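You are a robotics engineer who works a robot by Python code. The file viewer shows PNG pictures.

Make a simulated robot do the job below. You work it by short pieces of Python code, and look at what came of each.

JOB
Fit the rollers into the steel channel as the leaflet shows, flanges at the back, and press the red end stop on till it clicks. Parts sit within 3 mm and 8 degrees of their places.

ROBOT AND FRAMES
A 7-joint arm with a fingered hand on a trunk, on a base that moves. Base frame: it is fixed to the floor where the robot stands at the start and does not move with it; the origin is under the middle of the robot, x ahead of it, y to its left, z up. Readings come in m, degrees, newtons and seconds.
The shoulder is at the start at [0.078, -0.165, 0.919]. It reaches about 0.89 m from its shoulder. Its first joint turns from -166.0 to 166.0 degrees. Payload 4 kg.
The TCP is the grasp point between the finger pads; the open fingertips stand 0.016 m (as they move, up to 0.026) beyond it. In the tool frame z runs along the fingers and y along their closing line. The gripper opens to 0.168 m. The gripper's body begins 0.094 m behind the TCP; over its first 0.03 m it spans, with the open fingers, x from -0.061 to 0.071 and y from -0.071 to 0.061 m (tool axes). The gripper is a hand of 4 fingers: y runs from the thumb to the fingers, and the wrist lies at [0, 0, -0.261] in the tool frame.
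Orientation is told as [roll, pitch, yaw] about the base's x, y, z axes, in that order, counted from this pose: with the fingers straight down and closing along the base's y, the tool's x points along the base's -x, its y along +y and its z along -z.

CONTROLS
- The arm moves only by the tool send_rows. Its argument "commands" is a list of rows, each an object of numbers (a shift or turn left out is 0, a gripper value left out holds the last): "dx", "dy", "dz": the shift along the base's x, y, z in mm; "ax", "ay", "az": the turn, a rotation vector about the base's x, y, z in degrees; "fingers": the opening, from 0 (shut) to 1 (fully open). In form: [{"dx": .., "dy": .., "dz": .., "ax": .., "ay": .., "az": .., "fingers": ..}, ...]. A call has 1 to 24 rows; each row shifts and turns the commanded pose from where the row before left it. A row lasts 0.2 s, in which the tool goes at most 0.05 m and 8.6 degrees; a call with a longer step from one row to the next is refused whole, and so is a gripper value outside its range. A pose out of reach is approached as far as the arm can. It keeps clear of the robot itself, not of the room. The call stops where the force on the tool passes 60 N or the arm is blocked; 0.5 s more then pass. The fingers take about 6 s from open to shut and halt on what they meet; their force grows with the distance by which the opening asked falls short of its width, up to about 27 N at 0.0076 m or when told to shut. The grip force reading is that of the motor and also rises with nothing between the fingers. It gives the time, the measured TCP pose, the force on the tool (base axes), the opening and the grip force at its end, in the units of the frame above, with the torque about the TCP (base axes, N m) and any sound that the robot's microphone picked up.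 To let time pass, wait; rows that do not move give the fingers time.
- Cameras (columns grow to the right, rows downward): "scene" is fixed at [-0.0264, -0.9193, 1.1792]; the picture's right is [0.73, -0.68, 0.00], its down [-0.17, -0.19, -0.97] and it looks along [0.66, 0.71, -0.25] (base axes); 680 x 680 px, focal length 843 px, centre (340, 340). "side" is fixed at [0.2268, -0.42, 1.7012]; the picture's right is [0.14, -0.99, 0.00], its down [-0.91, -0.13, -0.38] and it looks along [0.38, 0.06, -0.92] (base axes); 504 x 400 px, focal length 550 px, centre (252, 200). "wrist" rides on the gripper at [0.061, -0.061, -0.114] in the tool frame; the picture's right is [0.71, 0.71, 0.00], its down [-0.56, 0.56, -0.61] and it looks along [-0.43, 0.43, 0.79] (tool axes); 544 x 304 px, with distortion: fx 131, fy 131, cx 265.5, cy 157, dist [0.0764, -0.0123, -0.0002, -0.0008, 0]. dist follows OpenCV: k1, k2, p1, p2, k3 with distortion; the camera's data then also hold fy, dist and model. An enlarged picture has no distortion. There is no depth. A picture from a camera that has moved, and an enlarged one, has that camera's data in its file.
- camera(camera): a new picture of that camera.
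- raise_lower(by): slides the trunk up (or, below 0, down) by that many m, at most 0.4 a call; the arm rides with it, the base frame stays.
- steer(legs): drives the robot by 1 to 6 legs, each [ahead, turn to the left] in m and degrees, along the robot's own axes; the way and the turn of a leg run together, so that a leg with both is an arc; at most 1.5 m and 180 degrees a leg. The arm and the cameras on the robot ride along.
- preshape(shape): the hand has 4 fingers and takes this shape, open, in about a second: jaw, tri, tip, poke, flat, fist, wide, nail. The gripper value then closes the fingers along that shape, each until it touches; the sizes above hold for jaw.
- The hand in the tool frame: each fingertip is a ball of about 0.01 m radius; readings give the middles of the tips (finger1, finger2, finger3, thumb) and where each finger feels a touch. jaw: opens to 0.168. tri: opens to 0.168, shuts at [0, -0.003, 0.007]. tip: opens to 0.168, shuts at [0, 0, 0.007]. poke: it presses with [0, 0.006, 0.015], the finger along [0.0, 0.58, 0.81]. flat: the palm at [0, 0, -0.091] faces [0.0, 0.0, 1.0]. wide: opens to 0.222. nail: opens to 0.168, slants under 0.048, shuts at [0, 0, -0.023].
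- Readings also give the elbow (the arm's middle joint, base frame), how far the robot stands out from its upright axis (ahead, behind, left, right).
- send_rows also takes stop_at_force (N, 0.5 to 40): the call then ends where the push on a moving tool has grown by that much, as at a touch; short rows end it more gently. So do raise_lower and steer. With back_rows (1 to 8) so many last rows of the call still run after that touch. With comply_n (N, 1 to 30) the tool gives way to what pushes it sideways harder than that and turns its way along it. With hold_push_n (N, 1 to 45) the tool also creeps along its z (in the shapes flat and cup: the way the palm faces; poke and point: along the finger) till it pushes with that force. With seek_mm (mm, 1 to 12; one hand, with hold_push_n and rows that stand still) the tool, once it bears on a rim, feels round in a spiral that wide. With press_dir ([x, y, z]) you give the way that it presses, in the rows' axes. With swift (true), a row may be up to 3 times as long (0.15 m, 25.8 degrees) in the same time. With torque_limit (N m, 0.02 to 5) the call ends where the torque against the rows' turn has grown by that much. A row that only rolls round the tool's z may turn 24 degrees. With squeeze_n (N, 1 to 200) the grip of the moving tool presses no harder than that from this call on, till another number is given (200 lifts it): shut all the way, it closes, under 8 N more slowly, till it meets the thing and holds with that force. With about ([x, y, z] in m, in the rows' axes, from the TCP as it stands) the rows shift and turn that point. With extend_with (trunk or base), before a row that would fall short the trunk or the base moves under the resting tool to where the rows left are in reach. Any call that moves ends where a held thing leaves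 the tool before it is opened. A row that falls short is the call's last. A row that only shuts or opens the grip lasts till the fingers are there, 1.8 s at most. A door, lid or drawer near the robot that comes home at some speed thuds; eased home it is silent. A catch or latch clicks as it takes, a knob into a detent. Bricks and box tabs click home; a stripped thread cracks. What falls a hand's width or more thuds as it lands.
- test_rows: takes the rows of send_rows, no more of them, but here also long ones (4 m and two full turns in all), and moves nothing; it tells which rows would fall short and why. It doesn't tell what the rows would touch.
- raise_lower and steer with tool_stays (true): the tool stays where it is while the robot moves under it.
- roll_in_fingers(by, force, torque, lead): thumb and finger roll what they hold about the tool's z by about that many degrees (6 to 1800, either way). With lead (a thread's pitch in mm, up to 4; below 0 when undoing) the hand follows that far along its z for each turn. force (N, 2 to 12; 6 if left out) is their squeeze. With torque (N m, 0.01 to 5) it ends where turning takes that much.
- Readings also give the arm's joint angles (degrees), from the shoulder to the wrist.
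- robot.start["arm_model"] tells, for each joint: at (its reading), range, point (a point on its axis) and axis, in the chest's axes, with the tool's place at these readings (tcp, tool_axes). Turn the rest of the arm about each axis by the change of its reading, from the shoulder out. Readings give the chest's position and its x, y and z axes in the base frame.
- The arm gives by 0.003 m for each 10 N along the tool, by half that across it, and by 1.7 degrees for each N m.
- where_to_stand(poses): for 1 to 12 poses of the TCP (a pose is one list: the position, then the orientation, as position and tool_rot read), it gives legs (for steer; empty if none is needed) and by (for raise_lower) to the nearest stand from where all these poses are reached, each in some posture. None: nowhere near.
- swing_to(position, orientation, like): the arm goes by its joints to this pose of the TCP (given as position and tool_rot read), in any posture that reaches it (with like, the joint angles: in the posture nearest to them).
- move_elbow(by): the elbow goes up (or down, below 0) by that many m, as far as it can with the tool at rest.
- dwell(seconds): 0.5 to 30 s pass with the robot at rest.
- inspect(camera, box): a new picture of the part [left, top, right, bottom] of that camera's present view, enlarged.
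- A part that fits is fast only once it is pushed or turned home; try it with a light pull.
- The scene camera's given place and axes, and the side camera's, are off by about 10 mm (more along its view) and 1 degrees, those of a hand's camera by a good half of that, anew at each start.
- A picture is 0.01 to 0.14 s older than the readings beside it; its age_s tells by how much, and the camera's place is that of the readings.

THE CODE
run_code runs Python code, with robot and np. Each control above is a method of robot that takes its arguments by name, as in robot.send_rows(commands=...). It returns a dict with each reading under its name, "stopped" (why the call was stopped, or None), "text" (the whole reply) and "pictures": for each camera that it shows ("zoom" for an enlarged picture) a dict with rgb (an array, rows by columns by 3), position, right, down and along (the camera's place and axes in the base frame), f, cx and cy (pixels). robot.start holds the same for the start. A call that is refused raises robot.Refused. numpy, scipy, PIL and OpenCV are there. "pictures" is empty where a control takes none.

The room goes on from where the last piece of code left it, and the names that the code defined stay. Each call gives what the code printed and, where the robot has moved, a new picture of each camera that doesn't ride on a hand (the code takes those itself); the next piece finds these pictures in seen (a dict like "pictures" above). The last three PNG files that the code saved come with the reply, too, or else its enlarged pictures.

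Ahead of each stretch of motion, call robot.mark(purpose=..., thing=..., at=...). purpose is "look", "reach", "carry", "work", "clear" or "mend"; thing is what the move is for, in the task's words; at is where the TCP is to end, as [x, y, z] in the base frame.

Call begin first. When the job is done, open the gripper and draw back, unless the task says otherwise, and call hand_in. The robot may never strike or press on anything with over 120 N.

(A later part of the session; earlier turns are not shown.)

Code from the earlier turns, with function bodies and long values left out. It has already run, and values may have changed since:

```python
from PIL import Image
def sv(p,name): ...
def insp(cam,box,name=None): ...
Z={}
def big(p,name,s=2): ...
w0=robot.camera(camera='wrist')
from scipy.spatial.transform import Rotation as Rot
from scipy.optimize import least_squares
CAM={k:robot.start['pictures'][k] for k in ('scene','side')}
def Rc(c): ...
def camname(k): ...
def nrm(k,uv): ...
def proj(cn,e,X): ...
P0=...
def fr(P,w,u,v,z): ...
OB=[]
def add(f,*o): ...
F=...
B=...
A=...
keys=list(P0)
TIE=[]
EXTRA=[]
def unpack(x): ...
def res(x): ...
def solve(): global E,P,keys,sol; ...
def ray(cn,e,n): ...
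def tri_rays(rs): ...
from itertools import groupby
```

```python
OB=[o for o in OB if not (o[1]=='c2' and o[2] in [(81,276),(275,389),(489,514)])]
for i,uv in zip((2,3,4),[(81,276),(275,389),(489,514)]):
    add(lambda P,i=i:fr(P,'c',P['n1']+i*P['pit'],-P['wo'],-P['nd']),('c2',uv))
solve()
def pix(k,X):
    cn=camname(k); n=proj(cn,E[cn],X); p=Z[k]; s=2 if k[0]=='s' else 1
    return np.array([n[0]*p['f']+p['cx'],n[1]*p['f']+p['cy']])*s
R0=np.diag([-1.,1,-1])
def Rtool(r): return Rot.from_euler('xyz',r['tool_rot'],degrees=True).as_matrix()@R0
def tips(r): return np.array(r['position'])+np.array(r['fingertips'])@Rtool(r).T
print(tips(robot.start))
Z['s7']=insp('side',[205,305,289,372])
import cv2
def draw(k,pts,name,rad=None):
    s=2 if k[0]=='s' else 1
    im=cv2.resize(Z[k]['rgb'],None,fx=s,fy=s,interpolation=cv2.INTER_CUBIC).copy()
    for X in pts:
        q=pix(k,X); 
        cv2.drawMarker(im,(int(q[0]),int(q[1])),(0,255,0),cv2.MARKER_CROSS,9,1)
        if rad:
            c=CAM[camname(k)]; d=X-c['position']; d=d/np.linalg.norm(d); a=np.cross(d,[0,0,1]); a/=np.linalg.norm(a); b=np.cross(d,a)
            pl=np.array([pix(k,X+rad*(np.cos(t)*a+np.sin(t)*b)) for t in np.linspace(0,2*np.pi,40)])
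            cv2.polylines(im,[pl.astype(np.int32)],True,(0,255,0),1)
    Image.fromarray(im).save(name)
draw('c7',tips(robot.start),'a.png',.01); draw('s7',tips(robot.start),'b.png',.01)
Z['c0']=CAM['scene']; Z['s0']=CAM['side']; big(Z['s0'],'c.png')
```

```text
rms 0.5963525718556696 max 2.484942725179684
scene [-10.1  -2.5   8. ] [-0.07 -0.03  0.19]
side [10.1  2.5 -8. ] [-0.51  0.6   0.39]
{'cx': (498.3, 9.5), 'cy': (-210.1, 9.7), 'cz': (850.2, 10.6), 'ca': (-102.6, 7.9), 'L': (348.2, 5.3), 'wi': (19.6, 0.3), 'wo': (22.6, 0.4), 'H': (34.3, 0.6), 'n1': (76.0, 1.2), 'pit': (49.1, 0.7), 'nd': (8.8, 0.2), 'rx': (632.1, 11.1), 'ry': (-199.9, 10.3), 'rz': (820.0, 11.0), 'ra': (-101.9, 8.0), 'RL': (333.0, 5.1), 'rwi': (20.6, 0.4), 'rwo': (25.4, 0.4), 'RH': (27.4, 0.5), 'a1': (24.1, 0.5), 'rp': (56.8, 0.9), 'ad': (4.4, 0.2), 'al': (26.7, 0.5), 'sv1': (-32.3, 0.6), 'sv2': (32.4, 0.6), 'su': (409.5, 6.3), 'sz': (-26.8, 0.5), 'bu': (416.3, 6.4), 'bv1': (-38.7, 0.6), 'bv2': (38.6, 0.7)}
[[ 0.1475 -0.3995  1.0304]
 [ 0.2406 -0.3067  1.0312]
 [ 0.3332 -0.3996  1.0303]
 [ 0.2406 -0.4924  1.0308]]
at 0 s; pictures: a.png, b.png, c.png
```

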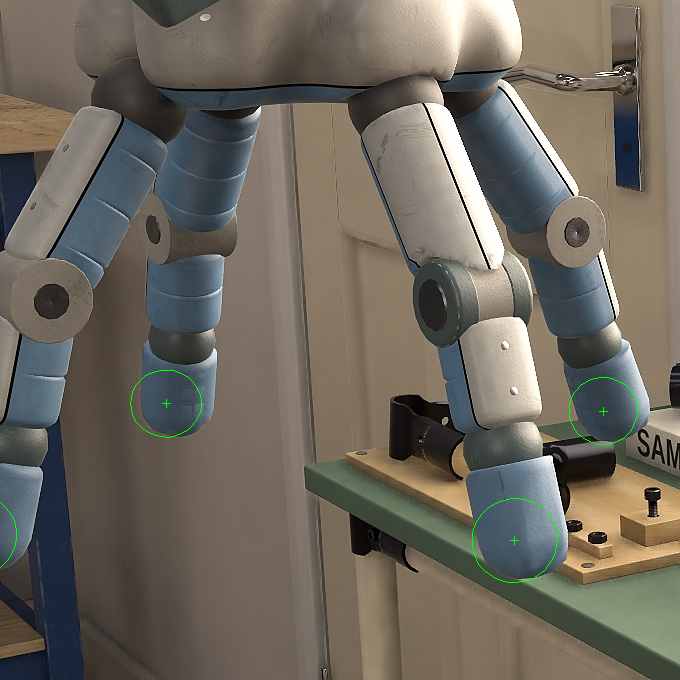

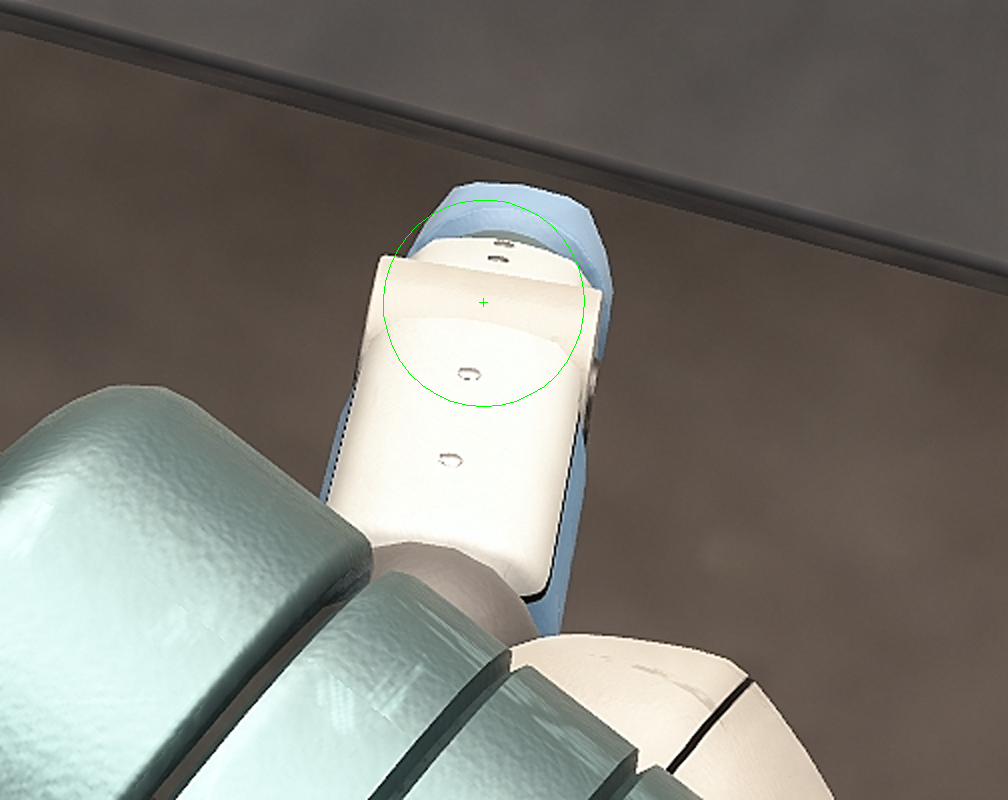

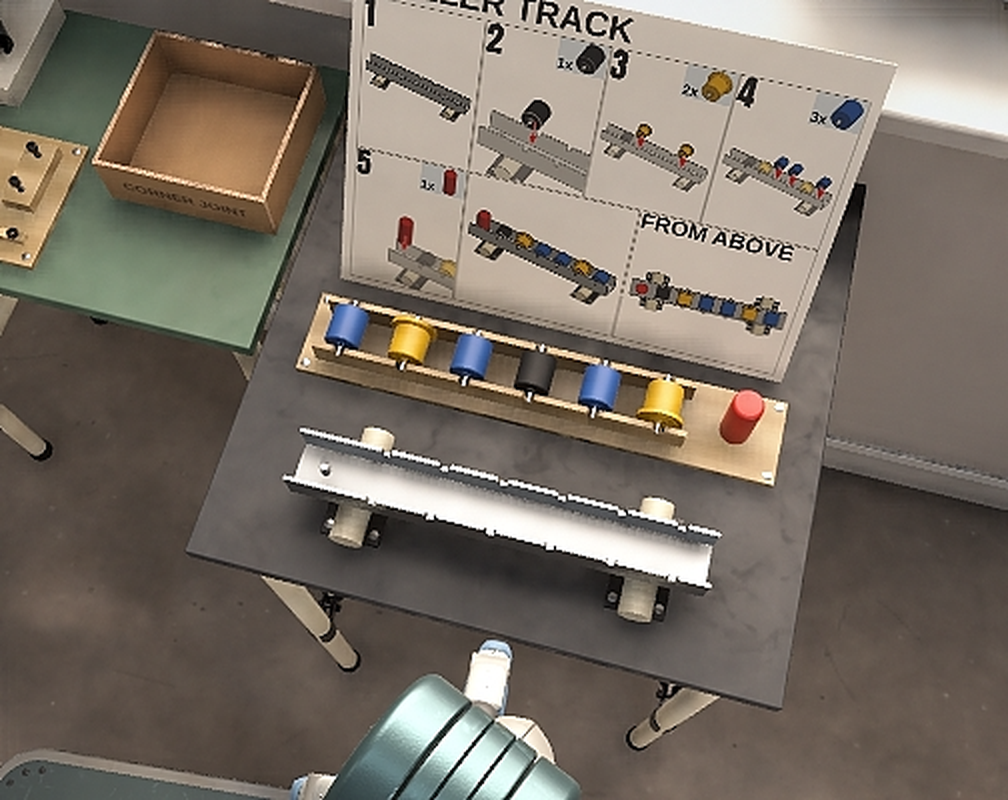

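```python
T=tips(robot.start)
TIE+= [('scene',nrm('c7',(179,399)),T[1],2e-3),('scene',nrm('c7',(612,404)),T[2],2e-3),('scene',nrm('c7',(521,536)),T[3],2e-3),('side',nrm('s7',(508,280)),T[2],2e-3)]
EXTRA.append(lambda P:(P['pit']-.05)/.0004)
solve()
def loc(X,w='r'):
    a=P[w+'a']; U=np.array([np.sin(a),-np.cos(a),0]); V=np.array([np.cos(a),np.sin(a),0]); d=np.asarray(X)-fr(P,w,0,0,0)
    return np.array([d@U,d@V,d[2]])*1e3
def rk(k,uv): cn=camname(k); return ray(cn,E[cn],nrm(k,uv))
def onz(k,uv,z): o,d=rk(k,uv); return o+d*(z-o[2])/d[2]
def tri(*o): return tri_rays([rk(k,uv) for k,uv in o])
for nm,o in dict(leafBR=[('s6',(941,134)),('c6',(672,402))],leafFrameBR=[('s6',(896,86)),('c6',(638,344))],F=[('s0',(641,210)),('c0',(572,387))],n2=[('s0',(590,58)),('c0',(567,281))],redtop=[('s6',(749,258)),('c6',(362,108))],tableFL=[('s0',(187,551)),('c0',(158,481))]).items():
    X,e=tri(*o); print(nm,X,loc(X),round(e*1e3,1))
print('channel in rack',loc(fr(P,'c',0,0,0)))
za=P['rz']-P['ad']
print('black sides',loc(onz('s5',(468,390),za)),loc(onz('s5',(677,435),za)))
print('blue sides',loc(onz('s5',(86,295),za)),loc(onz('s5',(293,345),za)))
print('yel sides',loc(onz('s4',(634,420),za)),loc(onz('s4',(840,480),za)))
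print('flange',loc(onz('s4',(633,318),za)),loc(onz('s4',(905,385),za)))
print('blue top ends',loc(onz('s5',(165,374),za+.015)),loc(onz('s5',(215,183),za+.015)))
print('axle rear',[loc(onz(k,uv,za+.0025)) for k,uv in [('s4',(421,183)),('s4',(793,271)),('s5',(237,156)),('s5',(617,247)),('s5',(993,337)),('s6',(271,93))]])
print('axle front',[loc(tri(*a)[0]) for a in A])
Z['c8']=insp('scene',[160,285,274,399]); sv(Z['c8'],'a.png')
Z['c9']=insp('scene',[0,280,114,394]); sv(Z['c9'],'b.png')
```

```text
rms 0.5979824418911357 max 2.500402957959502
scene [-12.7  -7.3   8. ] [-0.06 -0.01  0.45]
side [ 7.3  3.6 -3.2] [-0.5   0.58  0.66]
{'cx': (497.4, 2.1), 'cy': (-205.5, 2.0), 'cz': (846.9, 1.5), 'ca': (-98.0, 5.6), 'L': (351.5, 1.9), 'wi': (19.8, 0.1), 'wo': (22.8, 0.1), 'H': (34.6, 0.3), 'n1': (76.7, 0.5), 'pit': (49.6, 0.3), 'nd': (8.9, 0.1), 'rx': (632.4, 2.8), 'ry': (-194.5, 2.6), 'rz': (816.3, 1.7), 'ra': (-97.3, 5.7), 'RL': (336.2, 1.9), 'rwi': (20.8, 0.2), 'rwo': (25.7, 0.2), 'RH': (27.7, 0.3), 'a1': (24.3, 0.3), 'rp': (57.4, 0.3), 'ad': (4.4, 0.2), 'al': (27.0, 0.3), 'sv1': (-32.6, 0.4), 'sv2': (32.7, 0.4), 'su': (413.5, 2.3), 'sz': (-27.0, 0.3), 'bu': (420.3, 2.3), 'bv1': (-39.1, 0.4), 'bv2': (39.0, 0.4)}
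leafBR [ 0.6523 -0.6104  0.7845] [411.9992  60.2656 -31.7957] 0.4
leafFrameBR [ 0.6555 -0.6014  0.792 ] [402.7351  62.509  -24.319 ] 0.1
F [ 0.7335 -0.4583  0.9064] [252.7029 126.2498  90.0705] 0.5
n2 [ 0.8011 -0.3996  1.0055] [187.6797 187.8061 189.1315] 0.4
redtop [ 0.5994 -0.571   0.8492] [377.9479   3.7021  32.8335] 0.1
tableFL [ 0.4172 -0.1207  0.7805] [ -52.5454 -221.3592  -35.7993] 0.5
channel in rack [  24.0716 -133.3277   30.5882]
black sides [181.1575   0.4584  -4.4331] [212.5902   1.2886  -4.4331]
blue sides [122.7419   0.9189  -4.4331] [154.4139   0.8989  -4.4331]
yel sides [66.0127 -0.8809 -4.4331] [98.2921 -2.4946 -4.4331]
flange [61.0362 15.1623 -4.4331] [103.3554  14.8767  -4.4331]
blue top ends [139.4583 -14.5992  10.5669] [138.5094  16.669   10.5669]
axle rear [array([24.3364, 27.4917, -1.9331]), array([82.472 , 27.6078, -1.9331]), array([138.7832,  27.3971,  -1.9331]), array([197.0205,  27.3401,  -1.9331]), array([254.0499,  27.2908,  -1.9331]), array([310.5962,  27.2019,  -1.9331])]
axle front [array([ 23.7197, -26.793 ,  -4.4884]), array([ 81.8284, -26.5688,  -4.6002]), array([138.7801, -27.1634,  -4.2263]), array([197.0578, -27.2531,  -4.5017]), array([254.4618, -27.1154,  -4.4062]), array([310.6306, -26.761 ,  -4.5915])]
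at 0 s; pictures: a.png, b.png
```

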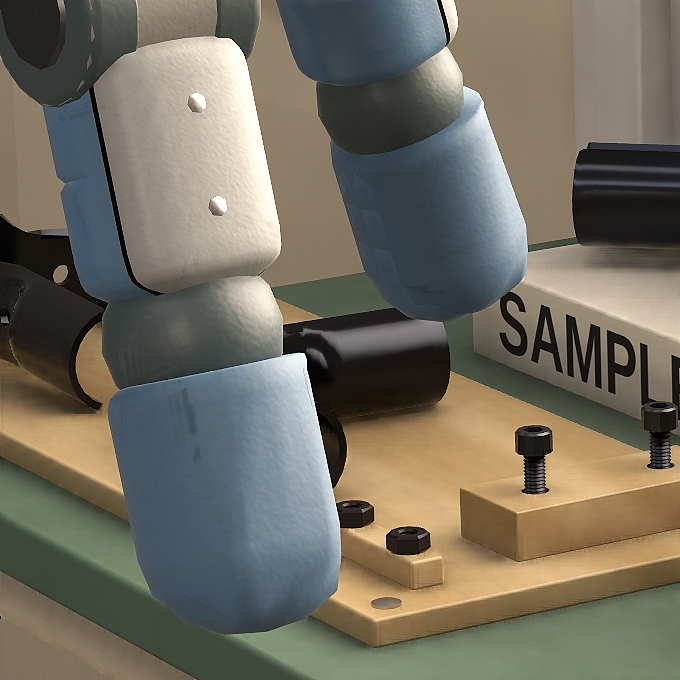

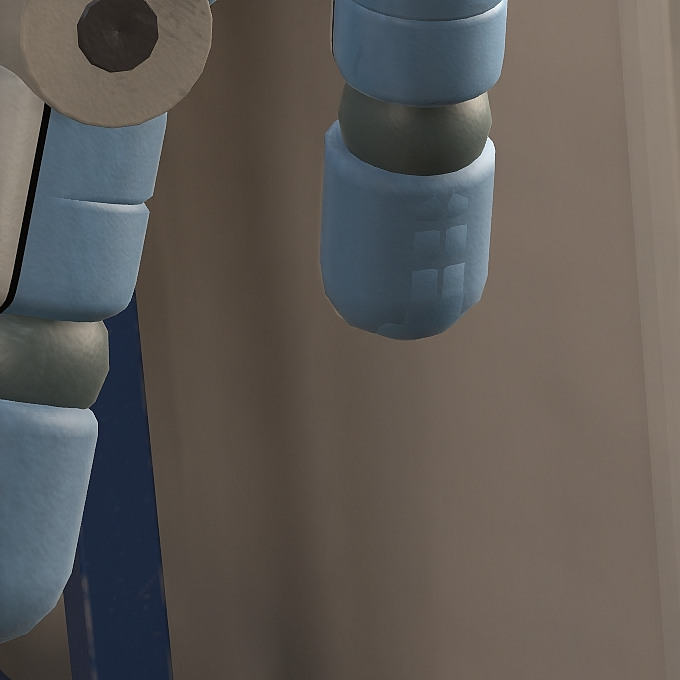

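```python
last=robot.start
def Ryaw(yaw,tilt=0.):
    V=np.array([np.cos(P['ra']),np.sin(P['ra']),0])
    return Rot.from_rotvec(V*np.radians(tilt))*Rot.from_euler('z',yaw,degrees=True)
def cur(): return np.array(last['position']),Rot.from_euler('xyz',last['tool_rot'],degrees=True)
def mkrows(ps,Rs,fs=None,p0=None,Ra=None):
    if p0 is None: p0,Ra=cur()
    rows=[]
    for i,(p,R) in enumerate(zip(ps,Rs)):
        d=(np.array(p)-p0)*1e3; a=np.degrees((R*Ra.inv()).as_rotvec())
        row=dict(zip(('dx','dy','dz','ax','ay','az'),map(float,np.r_[d,a])))
        if fs is not None and fs[i] is not None: row['fingers']=float(fs[i])
        rows.append(row); p0=np.array(p); Ra=R
    return rows
def rack(i,z=0.): return fr(P,'r',P['a1']+i*P['rp'],0,z)
def slot(i,z=0.): return fr(P,'c',P['n1']-.0028+i*P['pit'],0,z)
print('notch floor',loc(onz('s2',(457,558),P['cz']-P['nd']),'c'),loc(onz('s2',(498,568),P['cz']-P['nd']),'c'))
print('notch top',loc(onz('s2',(445,535),P['cz']),'c'),loc(onz('s2',(514,555),P['cz']),'c'))
ya=np.degrees(P['ra'])
for s in (1,-1):
    y1=ya+90*s; y2=ya-90*s
    ps=[rack(3,.07),rack(3,.025),rack(3,.1),slot(0,.025),rack(1,.025),slot(1,.025),rack(5,.025),rack(5,.12),slot(4,.09),slot(4,.025),rack(0,.025),slot(2,.025),rack(4,.025),slot(5,.025),fr(P,'r',.378,0,.04),slot(-1,.04)]
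    ys=[y1]*8+[ya]+[y2]*7
    print(s,robot.test_rows(commands=mkrows(ps,[Ryaw(y) for y in ys]))['text'])
```

```text
notch floor [170.0973 -22.8719  -8.8802] [175.7878 -22.8072  -8.8802]
notch top [168.4133 -22.4899   0.    ] [178.0128 -22.8042   0.    ]
1 would fall short: row 3, 7, 8, 9, 15, 16 (row 3: joint 7 at its end (1 is at the shoulder); short by 0.035 m and 0.0 degrees; another posture of the arm reaches the last pose; with extend_with the robot looks for a place from which the rows are in reach)
fingertips at the last pose, as now bent (base frame): [[0.504, -0.137, 0.881], [0.588, -0.239, 0.881], [0.486, -0.322, 0.881], [0.403, -0.221, 0.881]]
-1 would fall short: row 7, 8, 9, 13, 14, 15, 16 (row 7: the arm can't take that pose from this posture; short by 0.033 m and 0.0 degrees; another posture of the arm reaches the last pose; with extend_with the robot looks for a place from which the rows are in reach)
fingertips at the last pose, as now bent (base frame): [[0.486, -0.322, 0.881], [0.403, -0.221, 0.881], [0.504, -0.137, 0.881], [0.588, -0.239, 0.881]]
at 0 s; pictures: scene, side
```

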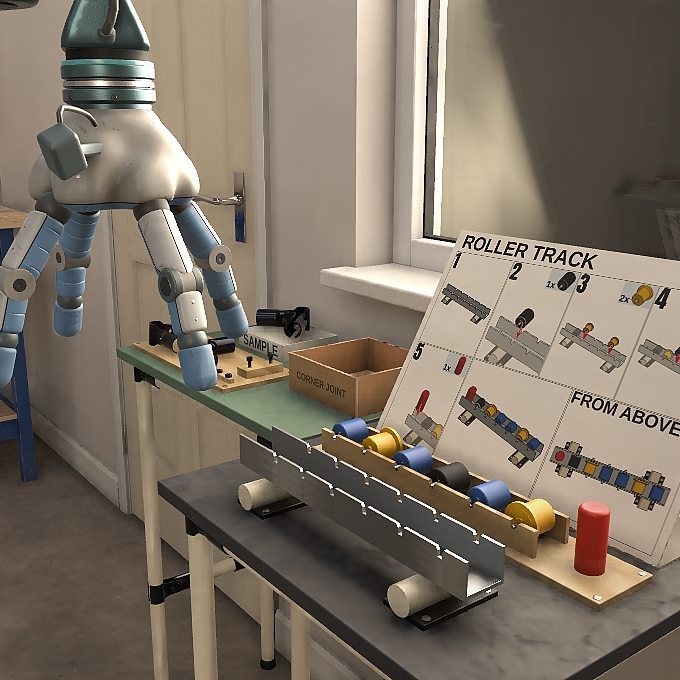

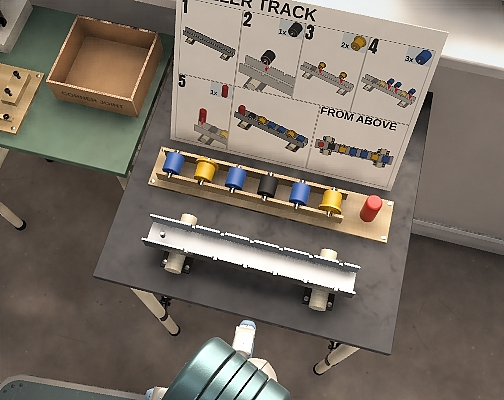

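```python
stopXY=fr(P,'r',.378,.002,.03)
for s in (1,-1):
    y1=ya+90*s; y2=ya-90*s
    L=[(rack(3,.07),y1),(rack(1,.025),y1),(slot(0,.025),y1),(rack(5,.025),y1),(rack(5,.10),y1),(slot(4,.025),y2),(rack(0,.025),y2),(rack(4,.025),y2),(slot(5,.025),y2),(stopXY,y2),(stopXY+[0,0,.12],y2),(slot(-1,.04),y2)]
    print(robot.where_to_stand(poses=[list(map(float,p))+[0,0,float(y)] for p,y in L])['text'])
print('legs',onz('s0',(351,662),0.01),onz('s0',(635,741),0.01),onz('s0',(42,452),0.01))
print('table',onz('s0',(187,551),0.781),onz('s0',(782,705),0.781))
print('base corner',onz('s0',(35,750),0.2),onz('s0',(35,750),0.3))
print('green',onz('s0',(250,345),0.78))
Z['w2']=insp('wrist',[230,0,530,168]); big(Z['w2'],'a.png')
p=insp('side',[80,250,400,400]); big(p,'b.png')
p=insp('scene',[100,440,340,680],'c.png')
```

```text
legs: [[0.0, -45.0], [0.2121, 0.0], [0.0, 45.0]]
by: 0.1
legs: [[0.0, -45.0], [0.2121, 0.0], [0.0, 45.0]]
by: 0.1
legs [ 0.4448 -0.1614  0.01  ] [ 0.3983 -0.5978  0.01  ] [0.6936 0.4011 0.01  ]
table [ 0.4175 -0.1211  0.781 ] [ 0.3698 -0.6295  0.781 ]
base corner [0.2466 0.1915 0.2   ] [0.2458 0.1509 0.3   ]
green [ 0.6139 -0.1273  0.78  ]
at 0 s; pictures: scene, side, a.png, b.png, c.png
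```

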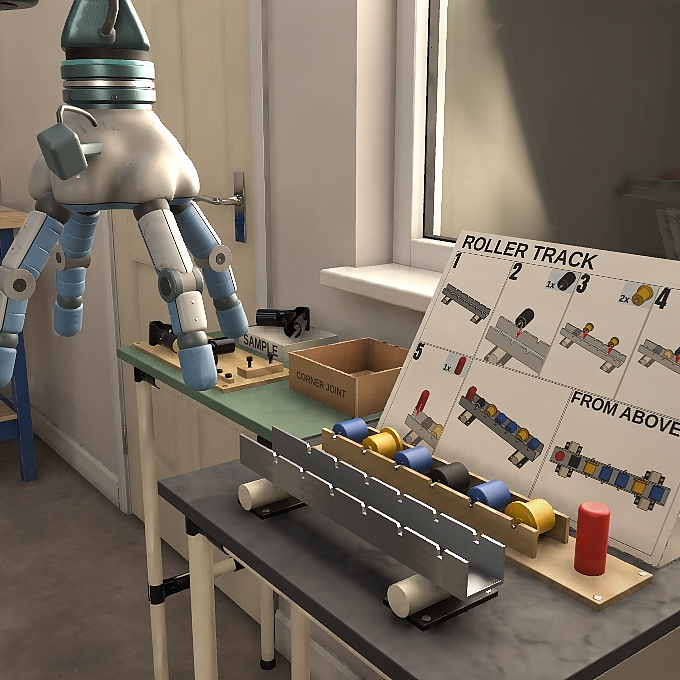

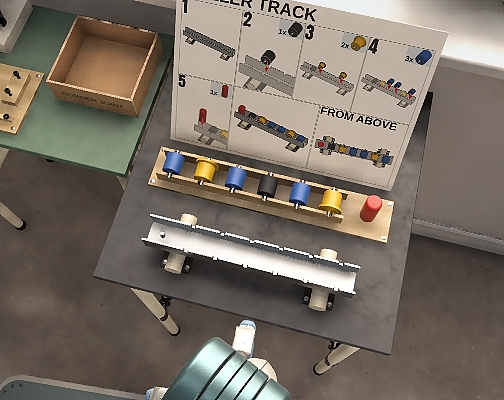

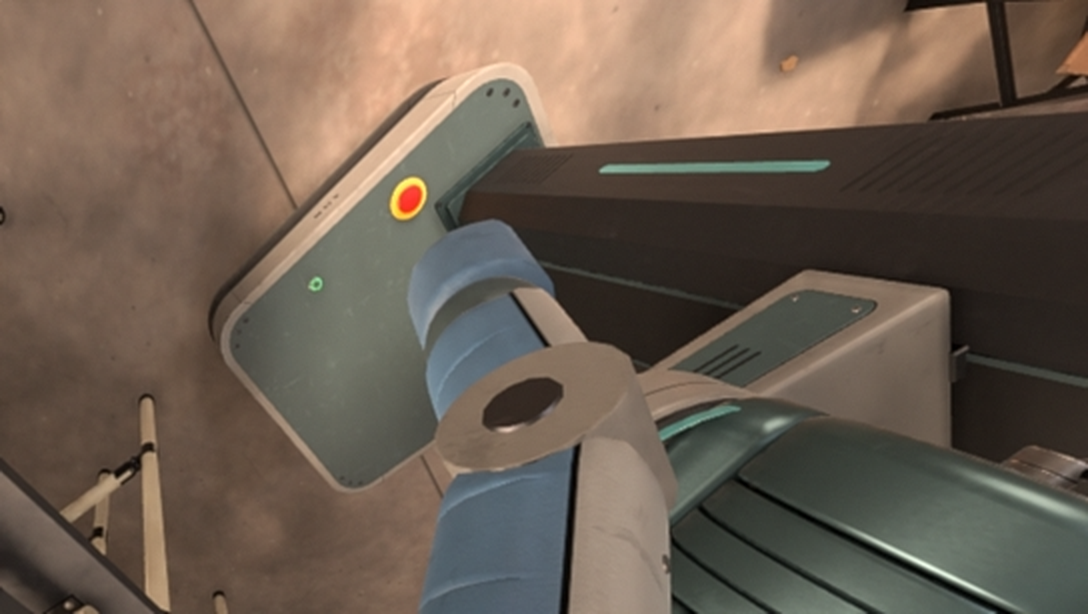

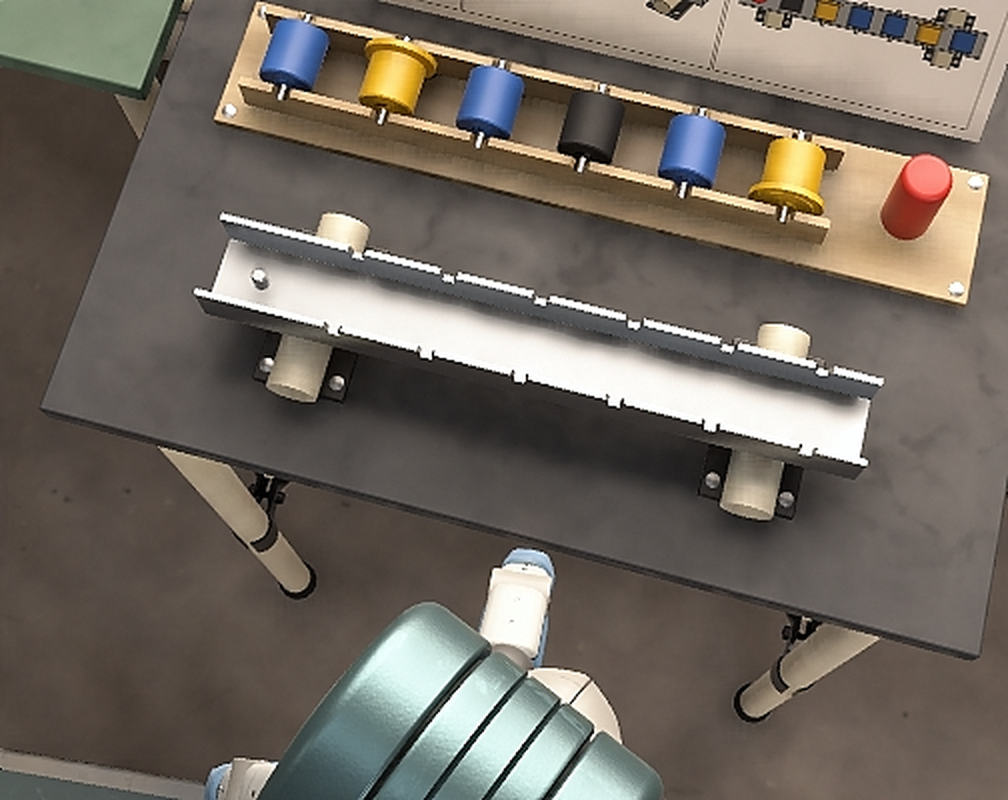

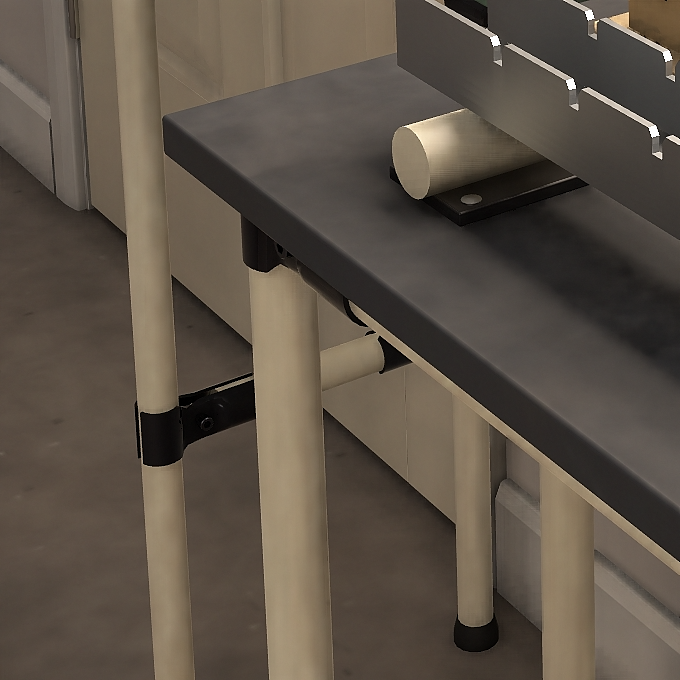

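```python
robot.mark(purpose='reach',thing='black roller',at=[float(v) for v in rack(3,.025)])
last=robot.steer(legs=[[0.14,-35]],tool_stays=True)
print(last['text'])
for s in (1,-1):
    y1=ya+90*s; y2=ya-90*s
    ps=[rack(3,.07),rack(3,.025),rack(3,.1),slot(0,.025),rack(1,.025),slot(1,.025),rack(5,.025),rack(5,.10),slot(4,.09),slot(4,.025),rack(0,.025),slot(2,.025),rack(4,.025),slot(5,.025),stopXY,stopXY+[0,0,.1],slot(-1,.07),slot(-1,.03)]
    ys=[y1]*8+[ya]+[y2]*9
    print(s,robot.test_rows(commands=mkrows(ps,[Ryaw(y) for y in ys]))['text'])
```

```text
time: 5.8
position: [0.2398, -0.4005, 1.0389]
tool_rot: [-0.1, 0.1, -0.6]
contact_force: [0.4, 0.5, 0.2]
moment: [0.02, 0.05, -0.01]
opening: 0.1683
grasp_force: 0.1
shape: jaw
fingertips: [[0.0931, 0.0002, 0.0071], [0.0, 0.093, 0.0063], [-0.0926, 0.0001, 0.0072], [0.0, -0.0927, 0.0067]]
joint angles: [91.8, -62.7, -10.6, 100.6, -54.5, 90.1, -99.3]
elbow: [0.0756, -0.2, 1.2654]
trunk travel left (down, up): [-0.482, 0.108]
robot x, y, heading: [0.1277, -0.0398, -35.3]
stands out: [0.387, 0.263, 0.267, 0.344]
chest position: [0.1307, -0.041, 0.9988]
chest axes: [[0.8156, -0.5786, -0.0001], [0.5786, 0.8156, 0.0], [0.0001, -0.0001, 1.0]]
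1 every row is in reach
fingertips at the last pose, as now bent (base frame): [[0.503, -0.137, 0.869], [0.587, -0.239, 0.869], [0.485, -0.323, 0.869], [0.401, -0.221, 0.869]]
-1 would fall short: row 16 (row 16: joint 7 at its end (1 is at the shoulder); short by 0.031 m and 0.0 degrees; another posture of the arm reaches the last pose; with extend_with the robot looks for a place from which the rows are in reach)
fingertips at the last pose, as now bent (base frame): [[0.485, -0.323, 0.869], [0.401, -0.221, 0.869], [0.503, -0.137, 0.869], [0.587, -0.239, 0.869]]
at 6 s; pictures: scene, side
```

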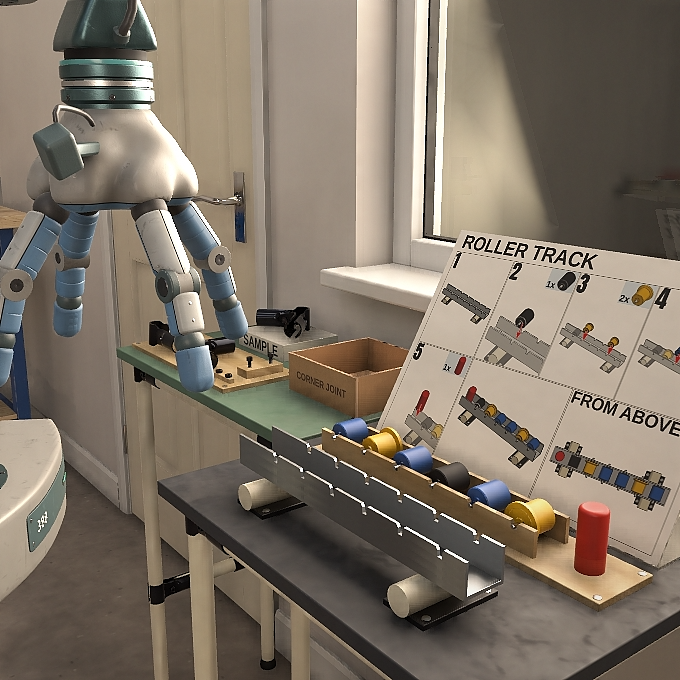

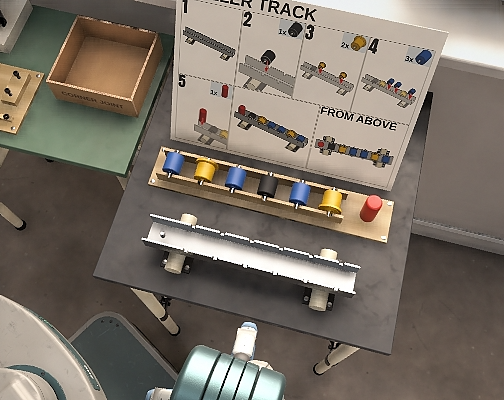

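```python
from scipy.interpolate import BSpline
def curve(ctrl,n,ease=(True,True)):
    ctrl=np.array(ctrl); k=min(3,len(ctrl)-1)
    t=np.r_[np.zeros(k),np.linspace(0,1,len(ctrl)-k+1),np.ones(k)]
    c=BSpline(t,ctrl,k)(np.linspace(0,1,600)); s=np.r_[0,np.cumsum(np.linalg.norm(np.diff(c,axis=0),axis=1))]
    x=np.arange(1,n+1)/n; e=(1-np.cos(np.pi*x))/2
    return np.array([np.interp(e*s[-1],s,c[:,j]) for j in range(3)]).T
def sm(n,a=0.,b=1.):
    x=np.clip((np.arange(1,n+1)/n-a)/(b-a),0,1); return (1-np.cos(np.pi*x))/2
def mark(pu,th,at): robot.mark(purpose=pu,thing=th,at=[float(v) for v in at])
def send(rows,show=True,**k):
    global last
    last=robot.send_rows(commands=rows,**k)
    if show: print(last['text'])
    return last
YAW=ya-90
last=robot.preshape(shape='tip'); print(last['text'])
p0,Ra=cur(); tgt=rack(3,.062); n=22
ps=curve([p0,rack(3,.19)+[-.10,0,0],rack(3,.12),tgt],n)
Rs=[Ryaw(-.6+(YAW+.6)*s) for s in sm(n,0,.82)]
rows=mkrows(ps,Rs,[.052/.168]*n)
t=robot.test_rows(commands=rows)['text']; print(t)
if t.startswith('every'): send(rows)
```

```text
time: 6.7
position: [0.2399, -0.4003, 1.0389]
tool_rot: [-0.1, 0.1, -0.6]
contact_force: [-0.1, -0.3, -0.5]
moment: [0.01, -0.04, -0.03]
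opening: 0.1683
grasp_force: 0.2
shape: tip
fingertips: [[0.1205, -0.0002, -0.0098], [0.0, 0.093, 0.0063], [-0.1198, -0.0007, -0.0088], [0.0, -0.0927, 0.0067]]
joint angles: [91.8, -62.7, -10.6, 100.6, -54.5, 90.1, -99.3]
elbow: [0.0756, -0.2, 1.2654]
trunk travel left (down, up): [-0.482, 0.108]
robot x, y, heading: [0.1277, -0.0398, -35.3]
stands out: [0.411, 0.263, 0.267, 0.345]
chest position: [0.1305, -0.0409, 0.9988]
chest axes: [[0.8162, -0.5778, 0.0], [0.5778, 0.8162, 0.0001], [-0.0001, 0.0, 1.0]]
every row is in reach
fingertips at the last pose, as now bent (base frame): [[0.624, -0.271, 0.886], [0.705, -0.4, 0.871], [0.6, -0.51, 0.887], [0.52, -0.382, 0.87]]
time: 11.6
position: [0.612, -0.3904, 0.8781]
tool_rot: [0.0, 0.0, -95.5]
contact_force: [0.1, 0.4, 0.3]
moment: [-0.03, -0.03, 0.01]
opening: 0.0512
grasp_force: 0.1
shape: tip
fingertips: [[0.1246, 0.0002, -0.0122], [0.0001, 0.0352, 0.0062], [-0.1238, 0.0009, -0.0115], [0.0005, -0.0355, 0.0065]]
joint angles: [7.6, -10.0, 14.5, 103.9, 0.2, 61.5, -27.5]
elbow: [0.386, -0.242, 1.2427]
joints allow a turn about the tool's z of: [210.0, -150.0]
trunk travel left (down, up): [-0.482, 0.108]
robot x, y, heading: [0.1277, -0.0398, -35.3]
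stands out: [0.67, 0.263, 0.267, 0.267]
chest position: [0.1306, -0.0409, 0.9988]
chest axes: [[0.8161, -0.5779, 0.0], [0.5779, 0.8161, 0.0], [0.0001, 0.0, 1.0]]
at 12 s; pictures: scene, side
```

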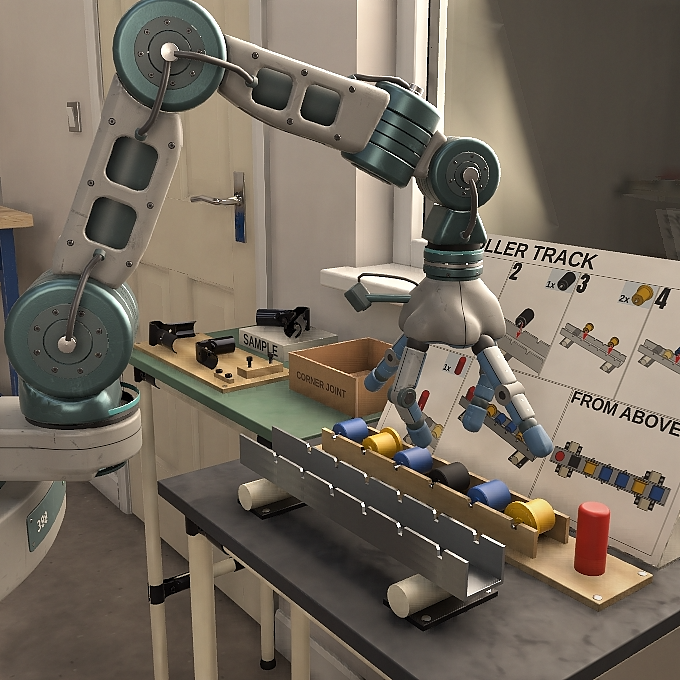

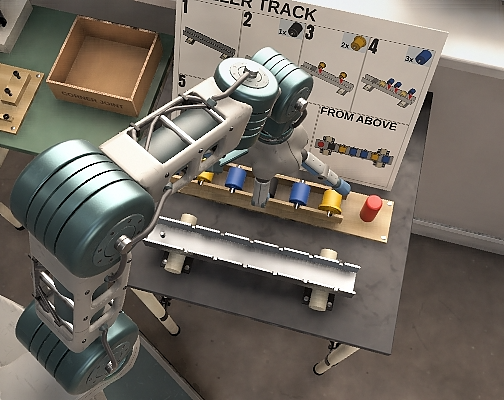

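```python
H1=last; T=tips(last)
Z['c10']=insp('scene',[385,375,499,489]); draw('c10',T,'a.png',.009)
Z['c11']=insp('scene',[470,385,584,499]); draw('c11',T,'b.png',.009)
Z['s10']=insp('side',[240,140,360,235]); draw('s10',T,'c.png',.009)
```

```text
at 12 s; pictures: a.png, b.png, c.png
```

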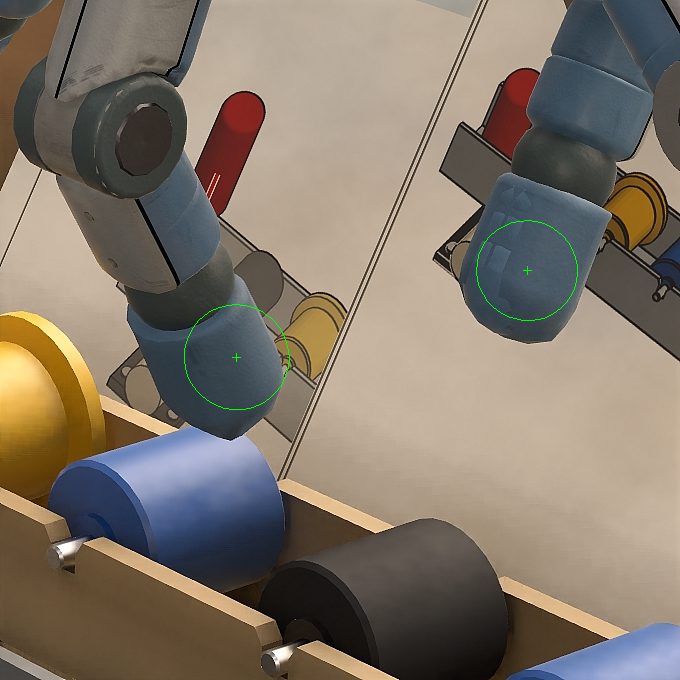

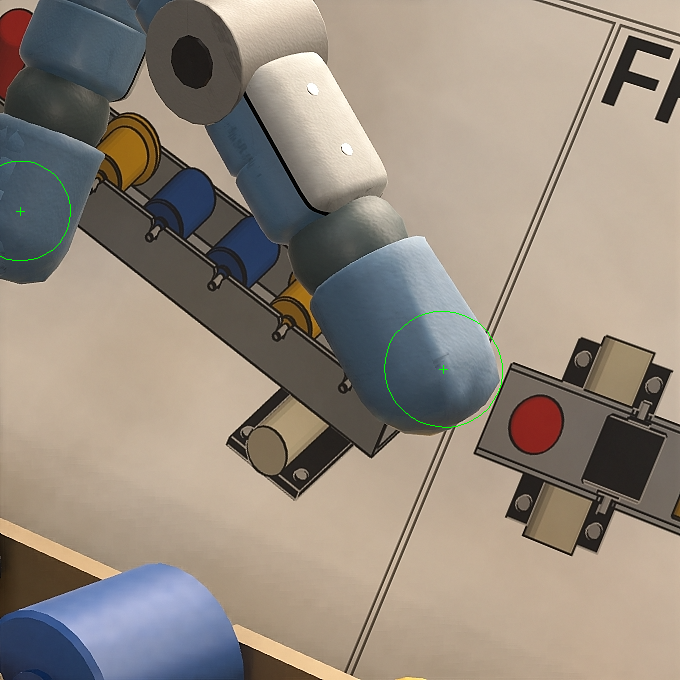

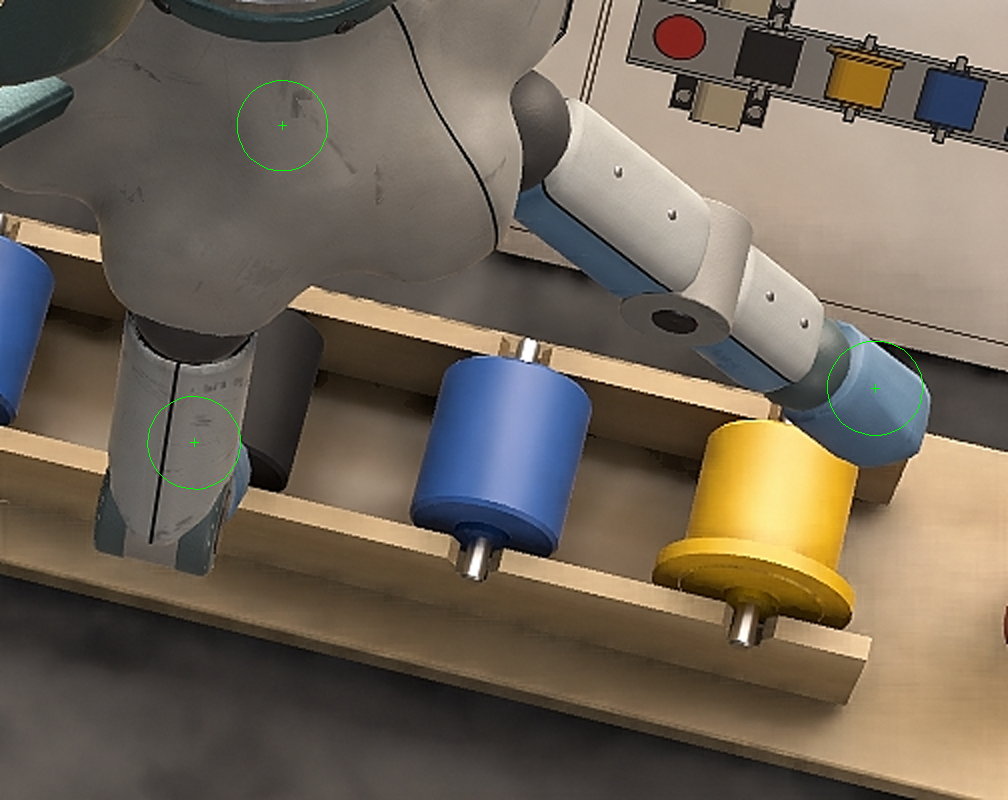

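```python
w=robot.camera(camera='wrist'); big(w['pictures']['wrist'],'a.png')
Z['w3']=insp('wrist',[205,100,325,168]); big(Z['w3'],'b.png')
Z['w4']=insp('wrist',[180,30,420,165]); big(Z['w4'],'c.png')
for k in ('w3','w4'): print({k:(v if k!='rgb' else v.shape) for k,v in Z[k].items()})
```

```text
{'position': array([ 0.5569, -0.3241,  0.9904]), 'right': array([ 0.7721,  0.6355, -0.0016]), 'down': array([ 0.502 , -0.6085,  0.6146]), 'along': array([ 0.3896, -0.4753, -0.7888]), 'f': 598.6, 'cx': 273.9, 'cy': 256.9, 'age_s': 0.042, 'rgb': (307, 544, 3)}
{'position': array([ 0.5569, -0.3241,  0.9904]), 'right': array([ 0.7721,  0.6355, -0.0016]), 'down': array([ 0.502 , -0.6085,  0.6146]), 'along': array([ 0.3896, -0.4753, -0.7888]), 'f': 313.7, 'cx': 198.7, 'cy': 287.6, 'age_s': 0.042, 'rgb': (307, 544, 3)}
at 12 s; pictures: a.png, b.png, c.png
```

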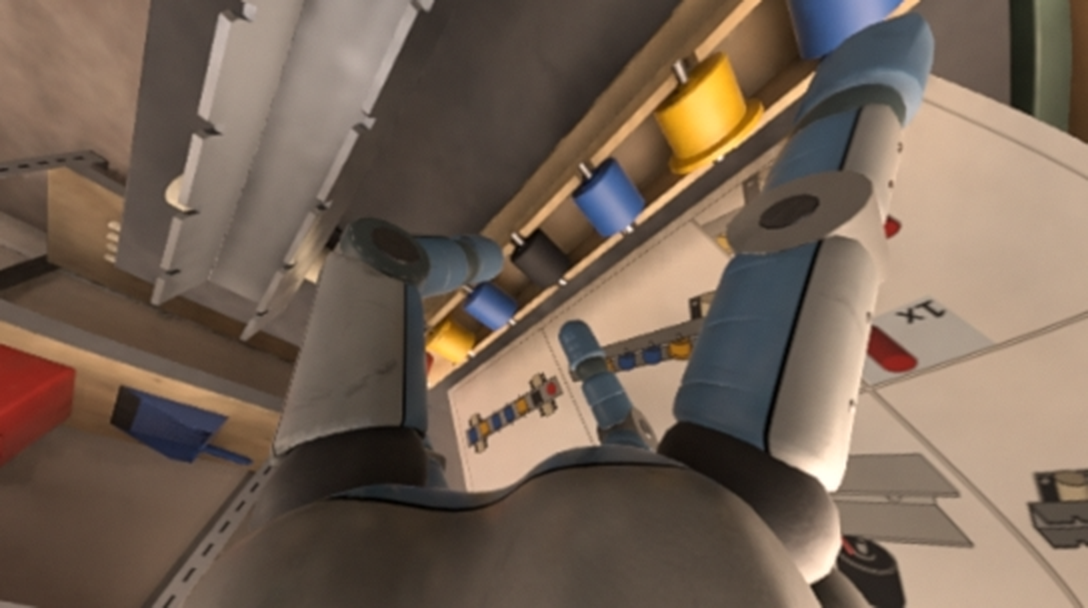

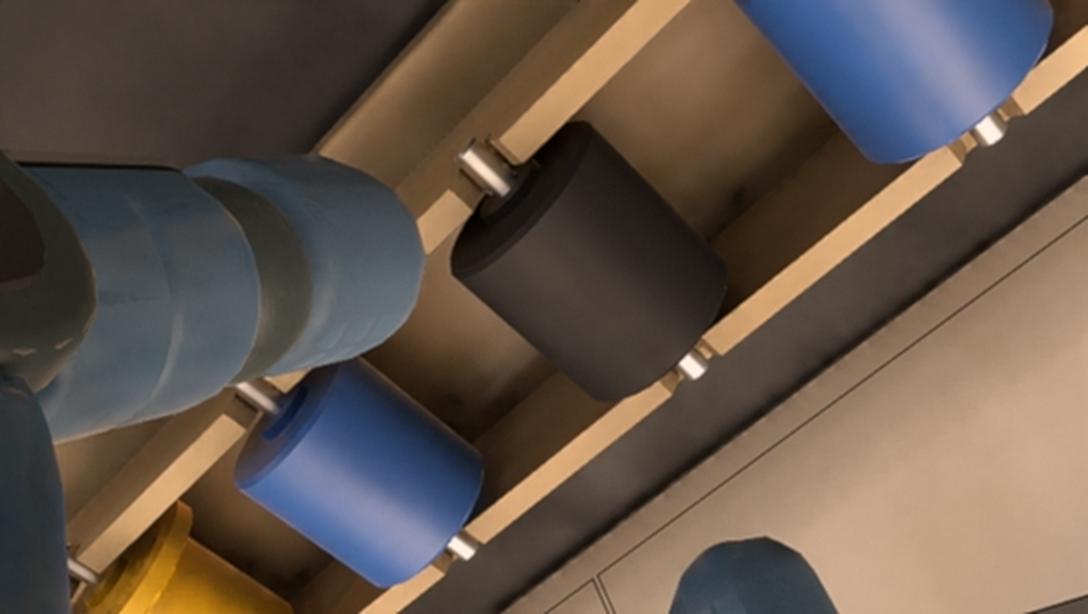

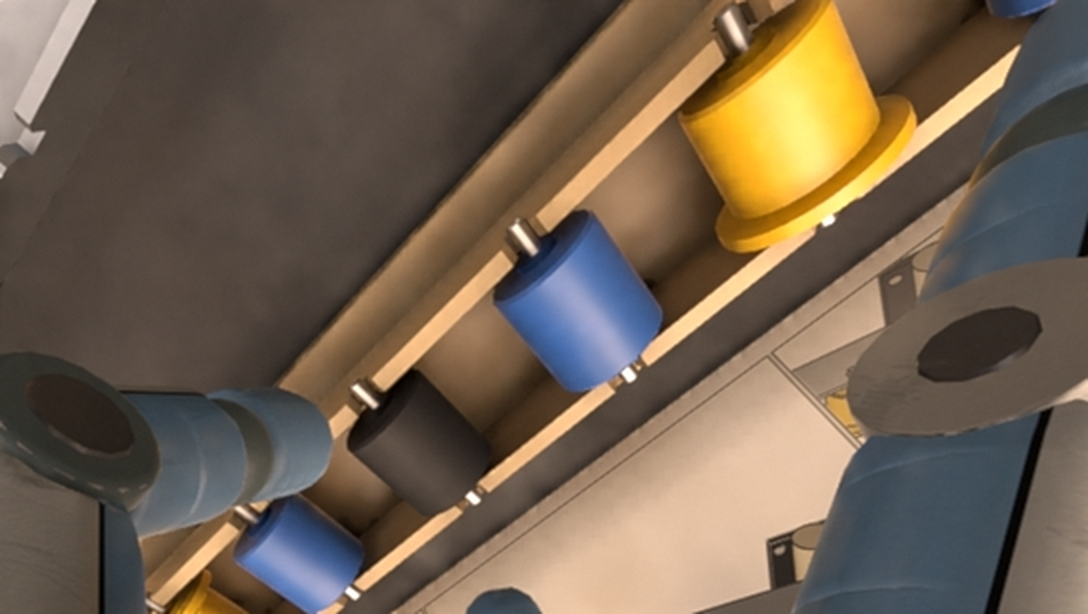

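```python
TIE+= [('scene',nrm('c10',(220,372)),T[3],1e-3),('scene',nrm('c10',(524,283)),T[1],1e-3),('scene',nrm('c11',(433,364)),T[2],1e-3),('side',nrm('s10',(877,413)),T[2],1e-3)]
WK=['w%d'%i for i in range(6)]
for k in WK: P0[k]=0.
EXTRA.append(lambda P:np.array([P[k] for k in WK])/np.r_[[.004]*3,[np.radians(.6)]*3])
def wproj(P,p,X):
    e=np.array([P[k] for k in WK]); q=Rot.from_rotvec(e[3:]).apply(Rc(p)@(np.asarray(X)-p['position'])-e[:3]); return q[:2]/q[2]
def wn(k,uv): p=Z[k]; return np.array([(uv[0]/2-p['cx'])/p['f'],(uv[1]/2-p['cy'])/p['f']])
def wadd(k,uv,X,s=3e-3):
    p=Z[k]; o=wn(k,uv); EXTRA.append(lambda P:(wproj(P,p,X(P) if callable(X) else X)-o)/s)
def axl(i,sg): return lambda P:fr(P,'r',P['a1']+i*P['rp']+[-.3,.4,-.3,.5,.3,-.7][i]*1e-3,sg*P['al'],-P['ad'])
wadd('w3',(472,154),axl(3,-1)); wadd('w3',(697,369),axl(3,1)); wadd('w3',(993,134),axl(2,1)); wadd('w3',(467,551),axl(4,1))
wadd('w4',(727,14),axl(1,-1),4e-3); wadd('w4',(517,226),axl(2,-1)); wadd('w4',(829,218),axl(1,1),4e-3)
wadd('w3',(338,252),T[3],6e-3); wadd('w3',(752,612),T[1],6e-3)
# start picture: four open fingertips
pw=w0['pictures']['wrist']; Kw=np.array([[131,0,265.5],[0,131,157],[0,0,1.]])
def und(uv): return cv2.undistortPoints(np.array([[uv]],float)/2,Kw,pw['dist'])[0,0]
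T0=tips(robot.start)
for uv,X in zip([(716,157),(625,380),(437,380),(354,155)],T0):
    EXTRA.append(lambda P,o=und(uv),X=X:(wproj(P,pw,X)-o)/1e-2)
solve()
_pix=pix
def pix(k,X):
    if k[0]=='w': p=Z[k]; n=wproj(P,p,X); return 2*np.array([n[0]*p['f']+p['cx'],n[1]*p['f']+p['cy']])
    return _pix(k,X)
_rk=rk
def rk(k,uv):
    if k[0]!='w': return _rk(k,uv)
    p=Z[k]; e=np.array([P[k] for k in WK]); d=Rc(p).T@Rot.from_rotvec(e[3:]).inv().apply(np.r_[wn(k,uv),1]); return p['position']+Rc(p).T@e[:3],d/np.linalg.norm(d)
print('tcp in rack',loc(last['position']),'black u',1e3*(P['a1']+3*P['rp'])+.5, 'yaw',np.degrees(P['ra']))
print(np.round(sol.fun[-65:],1))
```

```text
rms 0.7771411765044439 max 3.6274591659558264
scene [-14.3  -6.6   8. ] [-0.12 -0.15  0.23]
side [ 5.2  5.6 -2.5] [-0.53  0.25  0.5 ]
{'cx': (501.9, 0.8), 'cy': (-203.9, 0.7), 'cz': (845.9, 0.5), 'ca': (-100.8, 2.7), 'L': (352.8, 0.9), 'wi': (19.9, 0.1), 'wo': (22.9, 0.1), 'H': (34.8, 0.2), 'n1': (77.0, 0.3), 'pit': (49.8, 0.1), 'nd': (8.9, 0.1), 'rx': (637.7, 0.8), 'ry': (-193.2, 0.8), 'rz': (815.4, 0.6), 'ra': (-99.8, 2.8), 'RL': (337.6, 0.8), 'rwi': (21.0, 0.1), 'rwo': (25.7, 0.2), 'RH': (27.8, 0.2), 'a1': (24.4, 0.3), 'rp': (57.6, 0.1), 'ad': (4.6, 0.2), 'al': (26.9, 0.2), 'sv1': (-32.7, 0.3), 'sv2': (33.1, 0.4), 'su': (415.2, 1.0), 'sz': (-27.2, 0.3), 'bu': (422.1, 1.0), 'bv1': (-39.3, 0.3), 'bv2': (39.4, 0.3), 'w0': (-3.4, 1.2), 'w1': (3.0, 1.0), 'w2': (4.2, 0.7), 'w3': (-14.2, 5.8), 'w4': (-12.4, 6.5), 'w5': (2.0, 4.6)}
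tcp in rack [198.8202  -5.9487  62.67  ] black u 197.7664364386749 yaw -5.719054599301486
[ 0.2 -0.   0.4 -0.1 -1.1  0.  -1.   0.8 -0.1 -0.3  0.6  2.2  0.6 -2.2
 -2.3 -1.6 -0.8  1.9 -0.6 -1.5 -0.6 -0.9  0.7  1.1 -1.4 -1.2  0.2 -1.
 -1.   0.1  0.4  0.4  0.1 -0.1  0.7  0.8 -0.8 -0.4 -0.8  0.4  0.2 -0.
  1.9  0.2  1.2 -3.6  0.1  0.3 -0.6 -0.  -1.   2.8 -0.  -1.8 -0.8  1.
 -0.2 -0.2  0.3  0.7  0.7 -0.3 -0.8  0.4  0.7]
at 12 s; pictures: none, as the robot has not moved
```

```python
Z['w5']=insp('wrist',[180,105,366,210])
def draww(k,pts,name,lines=()):
    s=1 if k[0]=='c' else 2
    im=cv2.resize(Z[k]['rgb'],None,fx=s,fy=s,interpolation=cv2.INTER_CUBIC).copy()
    for X in pts:
        q=pix(k,X); cv2.drawMarker(im,(int(q[0]),int(q[1])),(0,255,0),cv2.MARKER_CROSS,9,1)
    for l in lines: cv2.polylines(im,[((np.array([pix(k,X) for X in l])-.5)*16).astype(np.int32)],False,(0,255,0),1,cv2.LINE_AA,4)
    Image.fromarray(im).save(name)
draww('w5',list(T)+[axl(3,1)(P),axl(3,-1)(P)],'a.png')
```

```text
at 12 s; pictures: a.png
```

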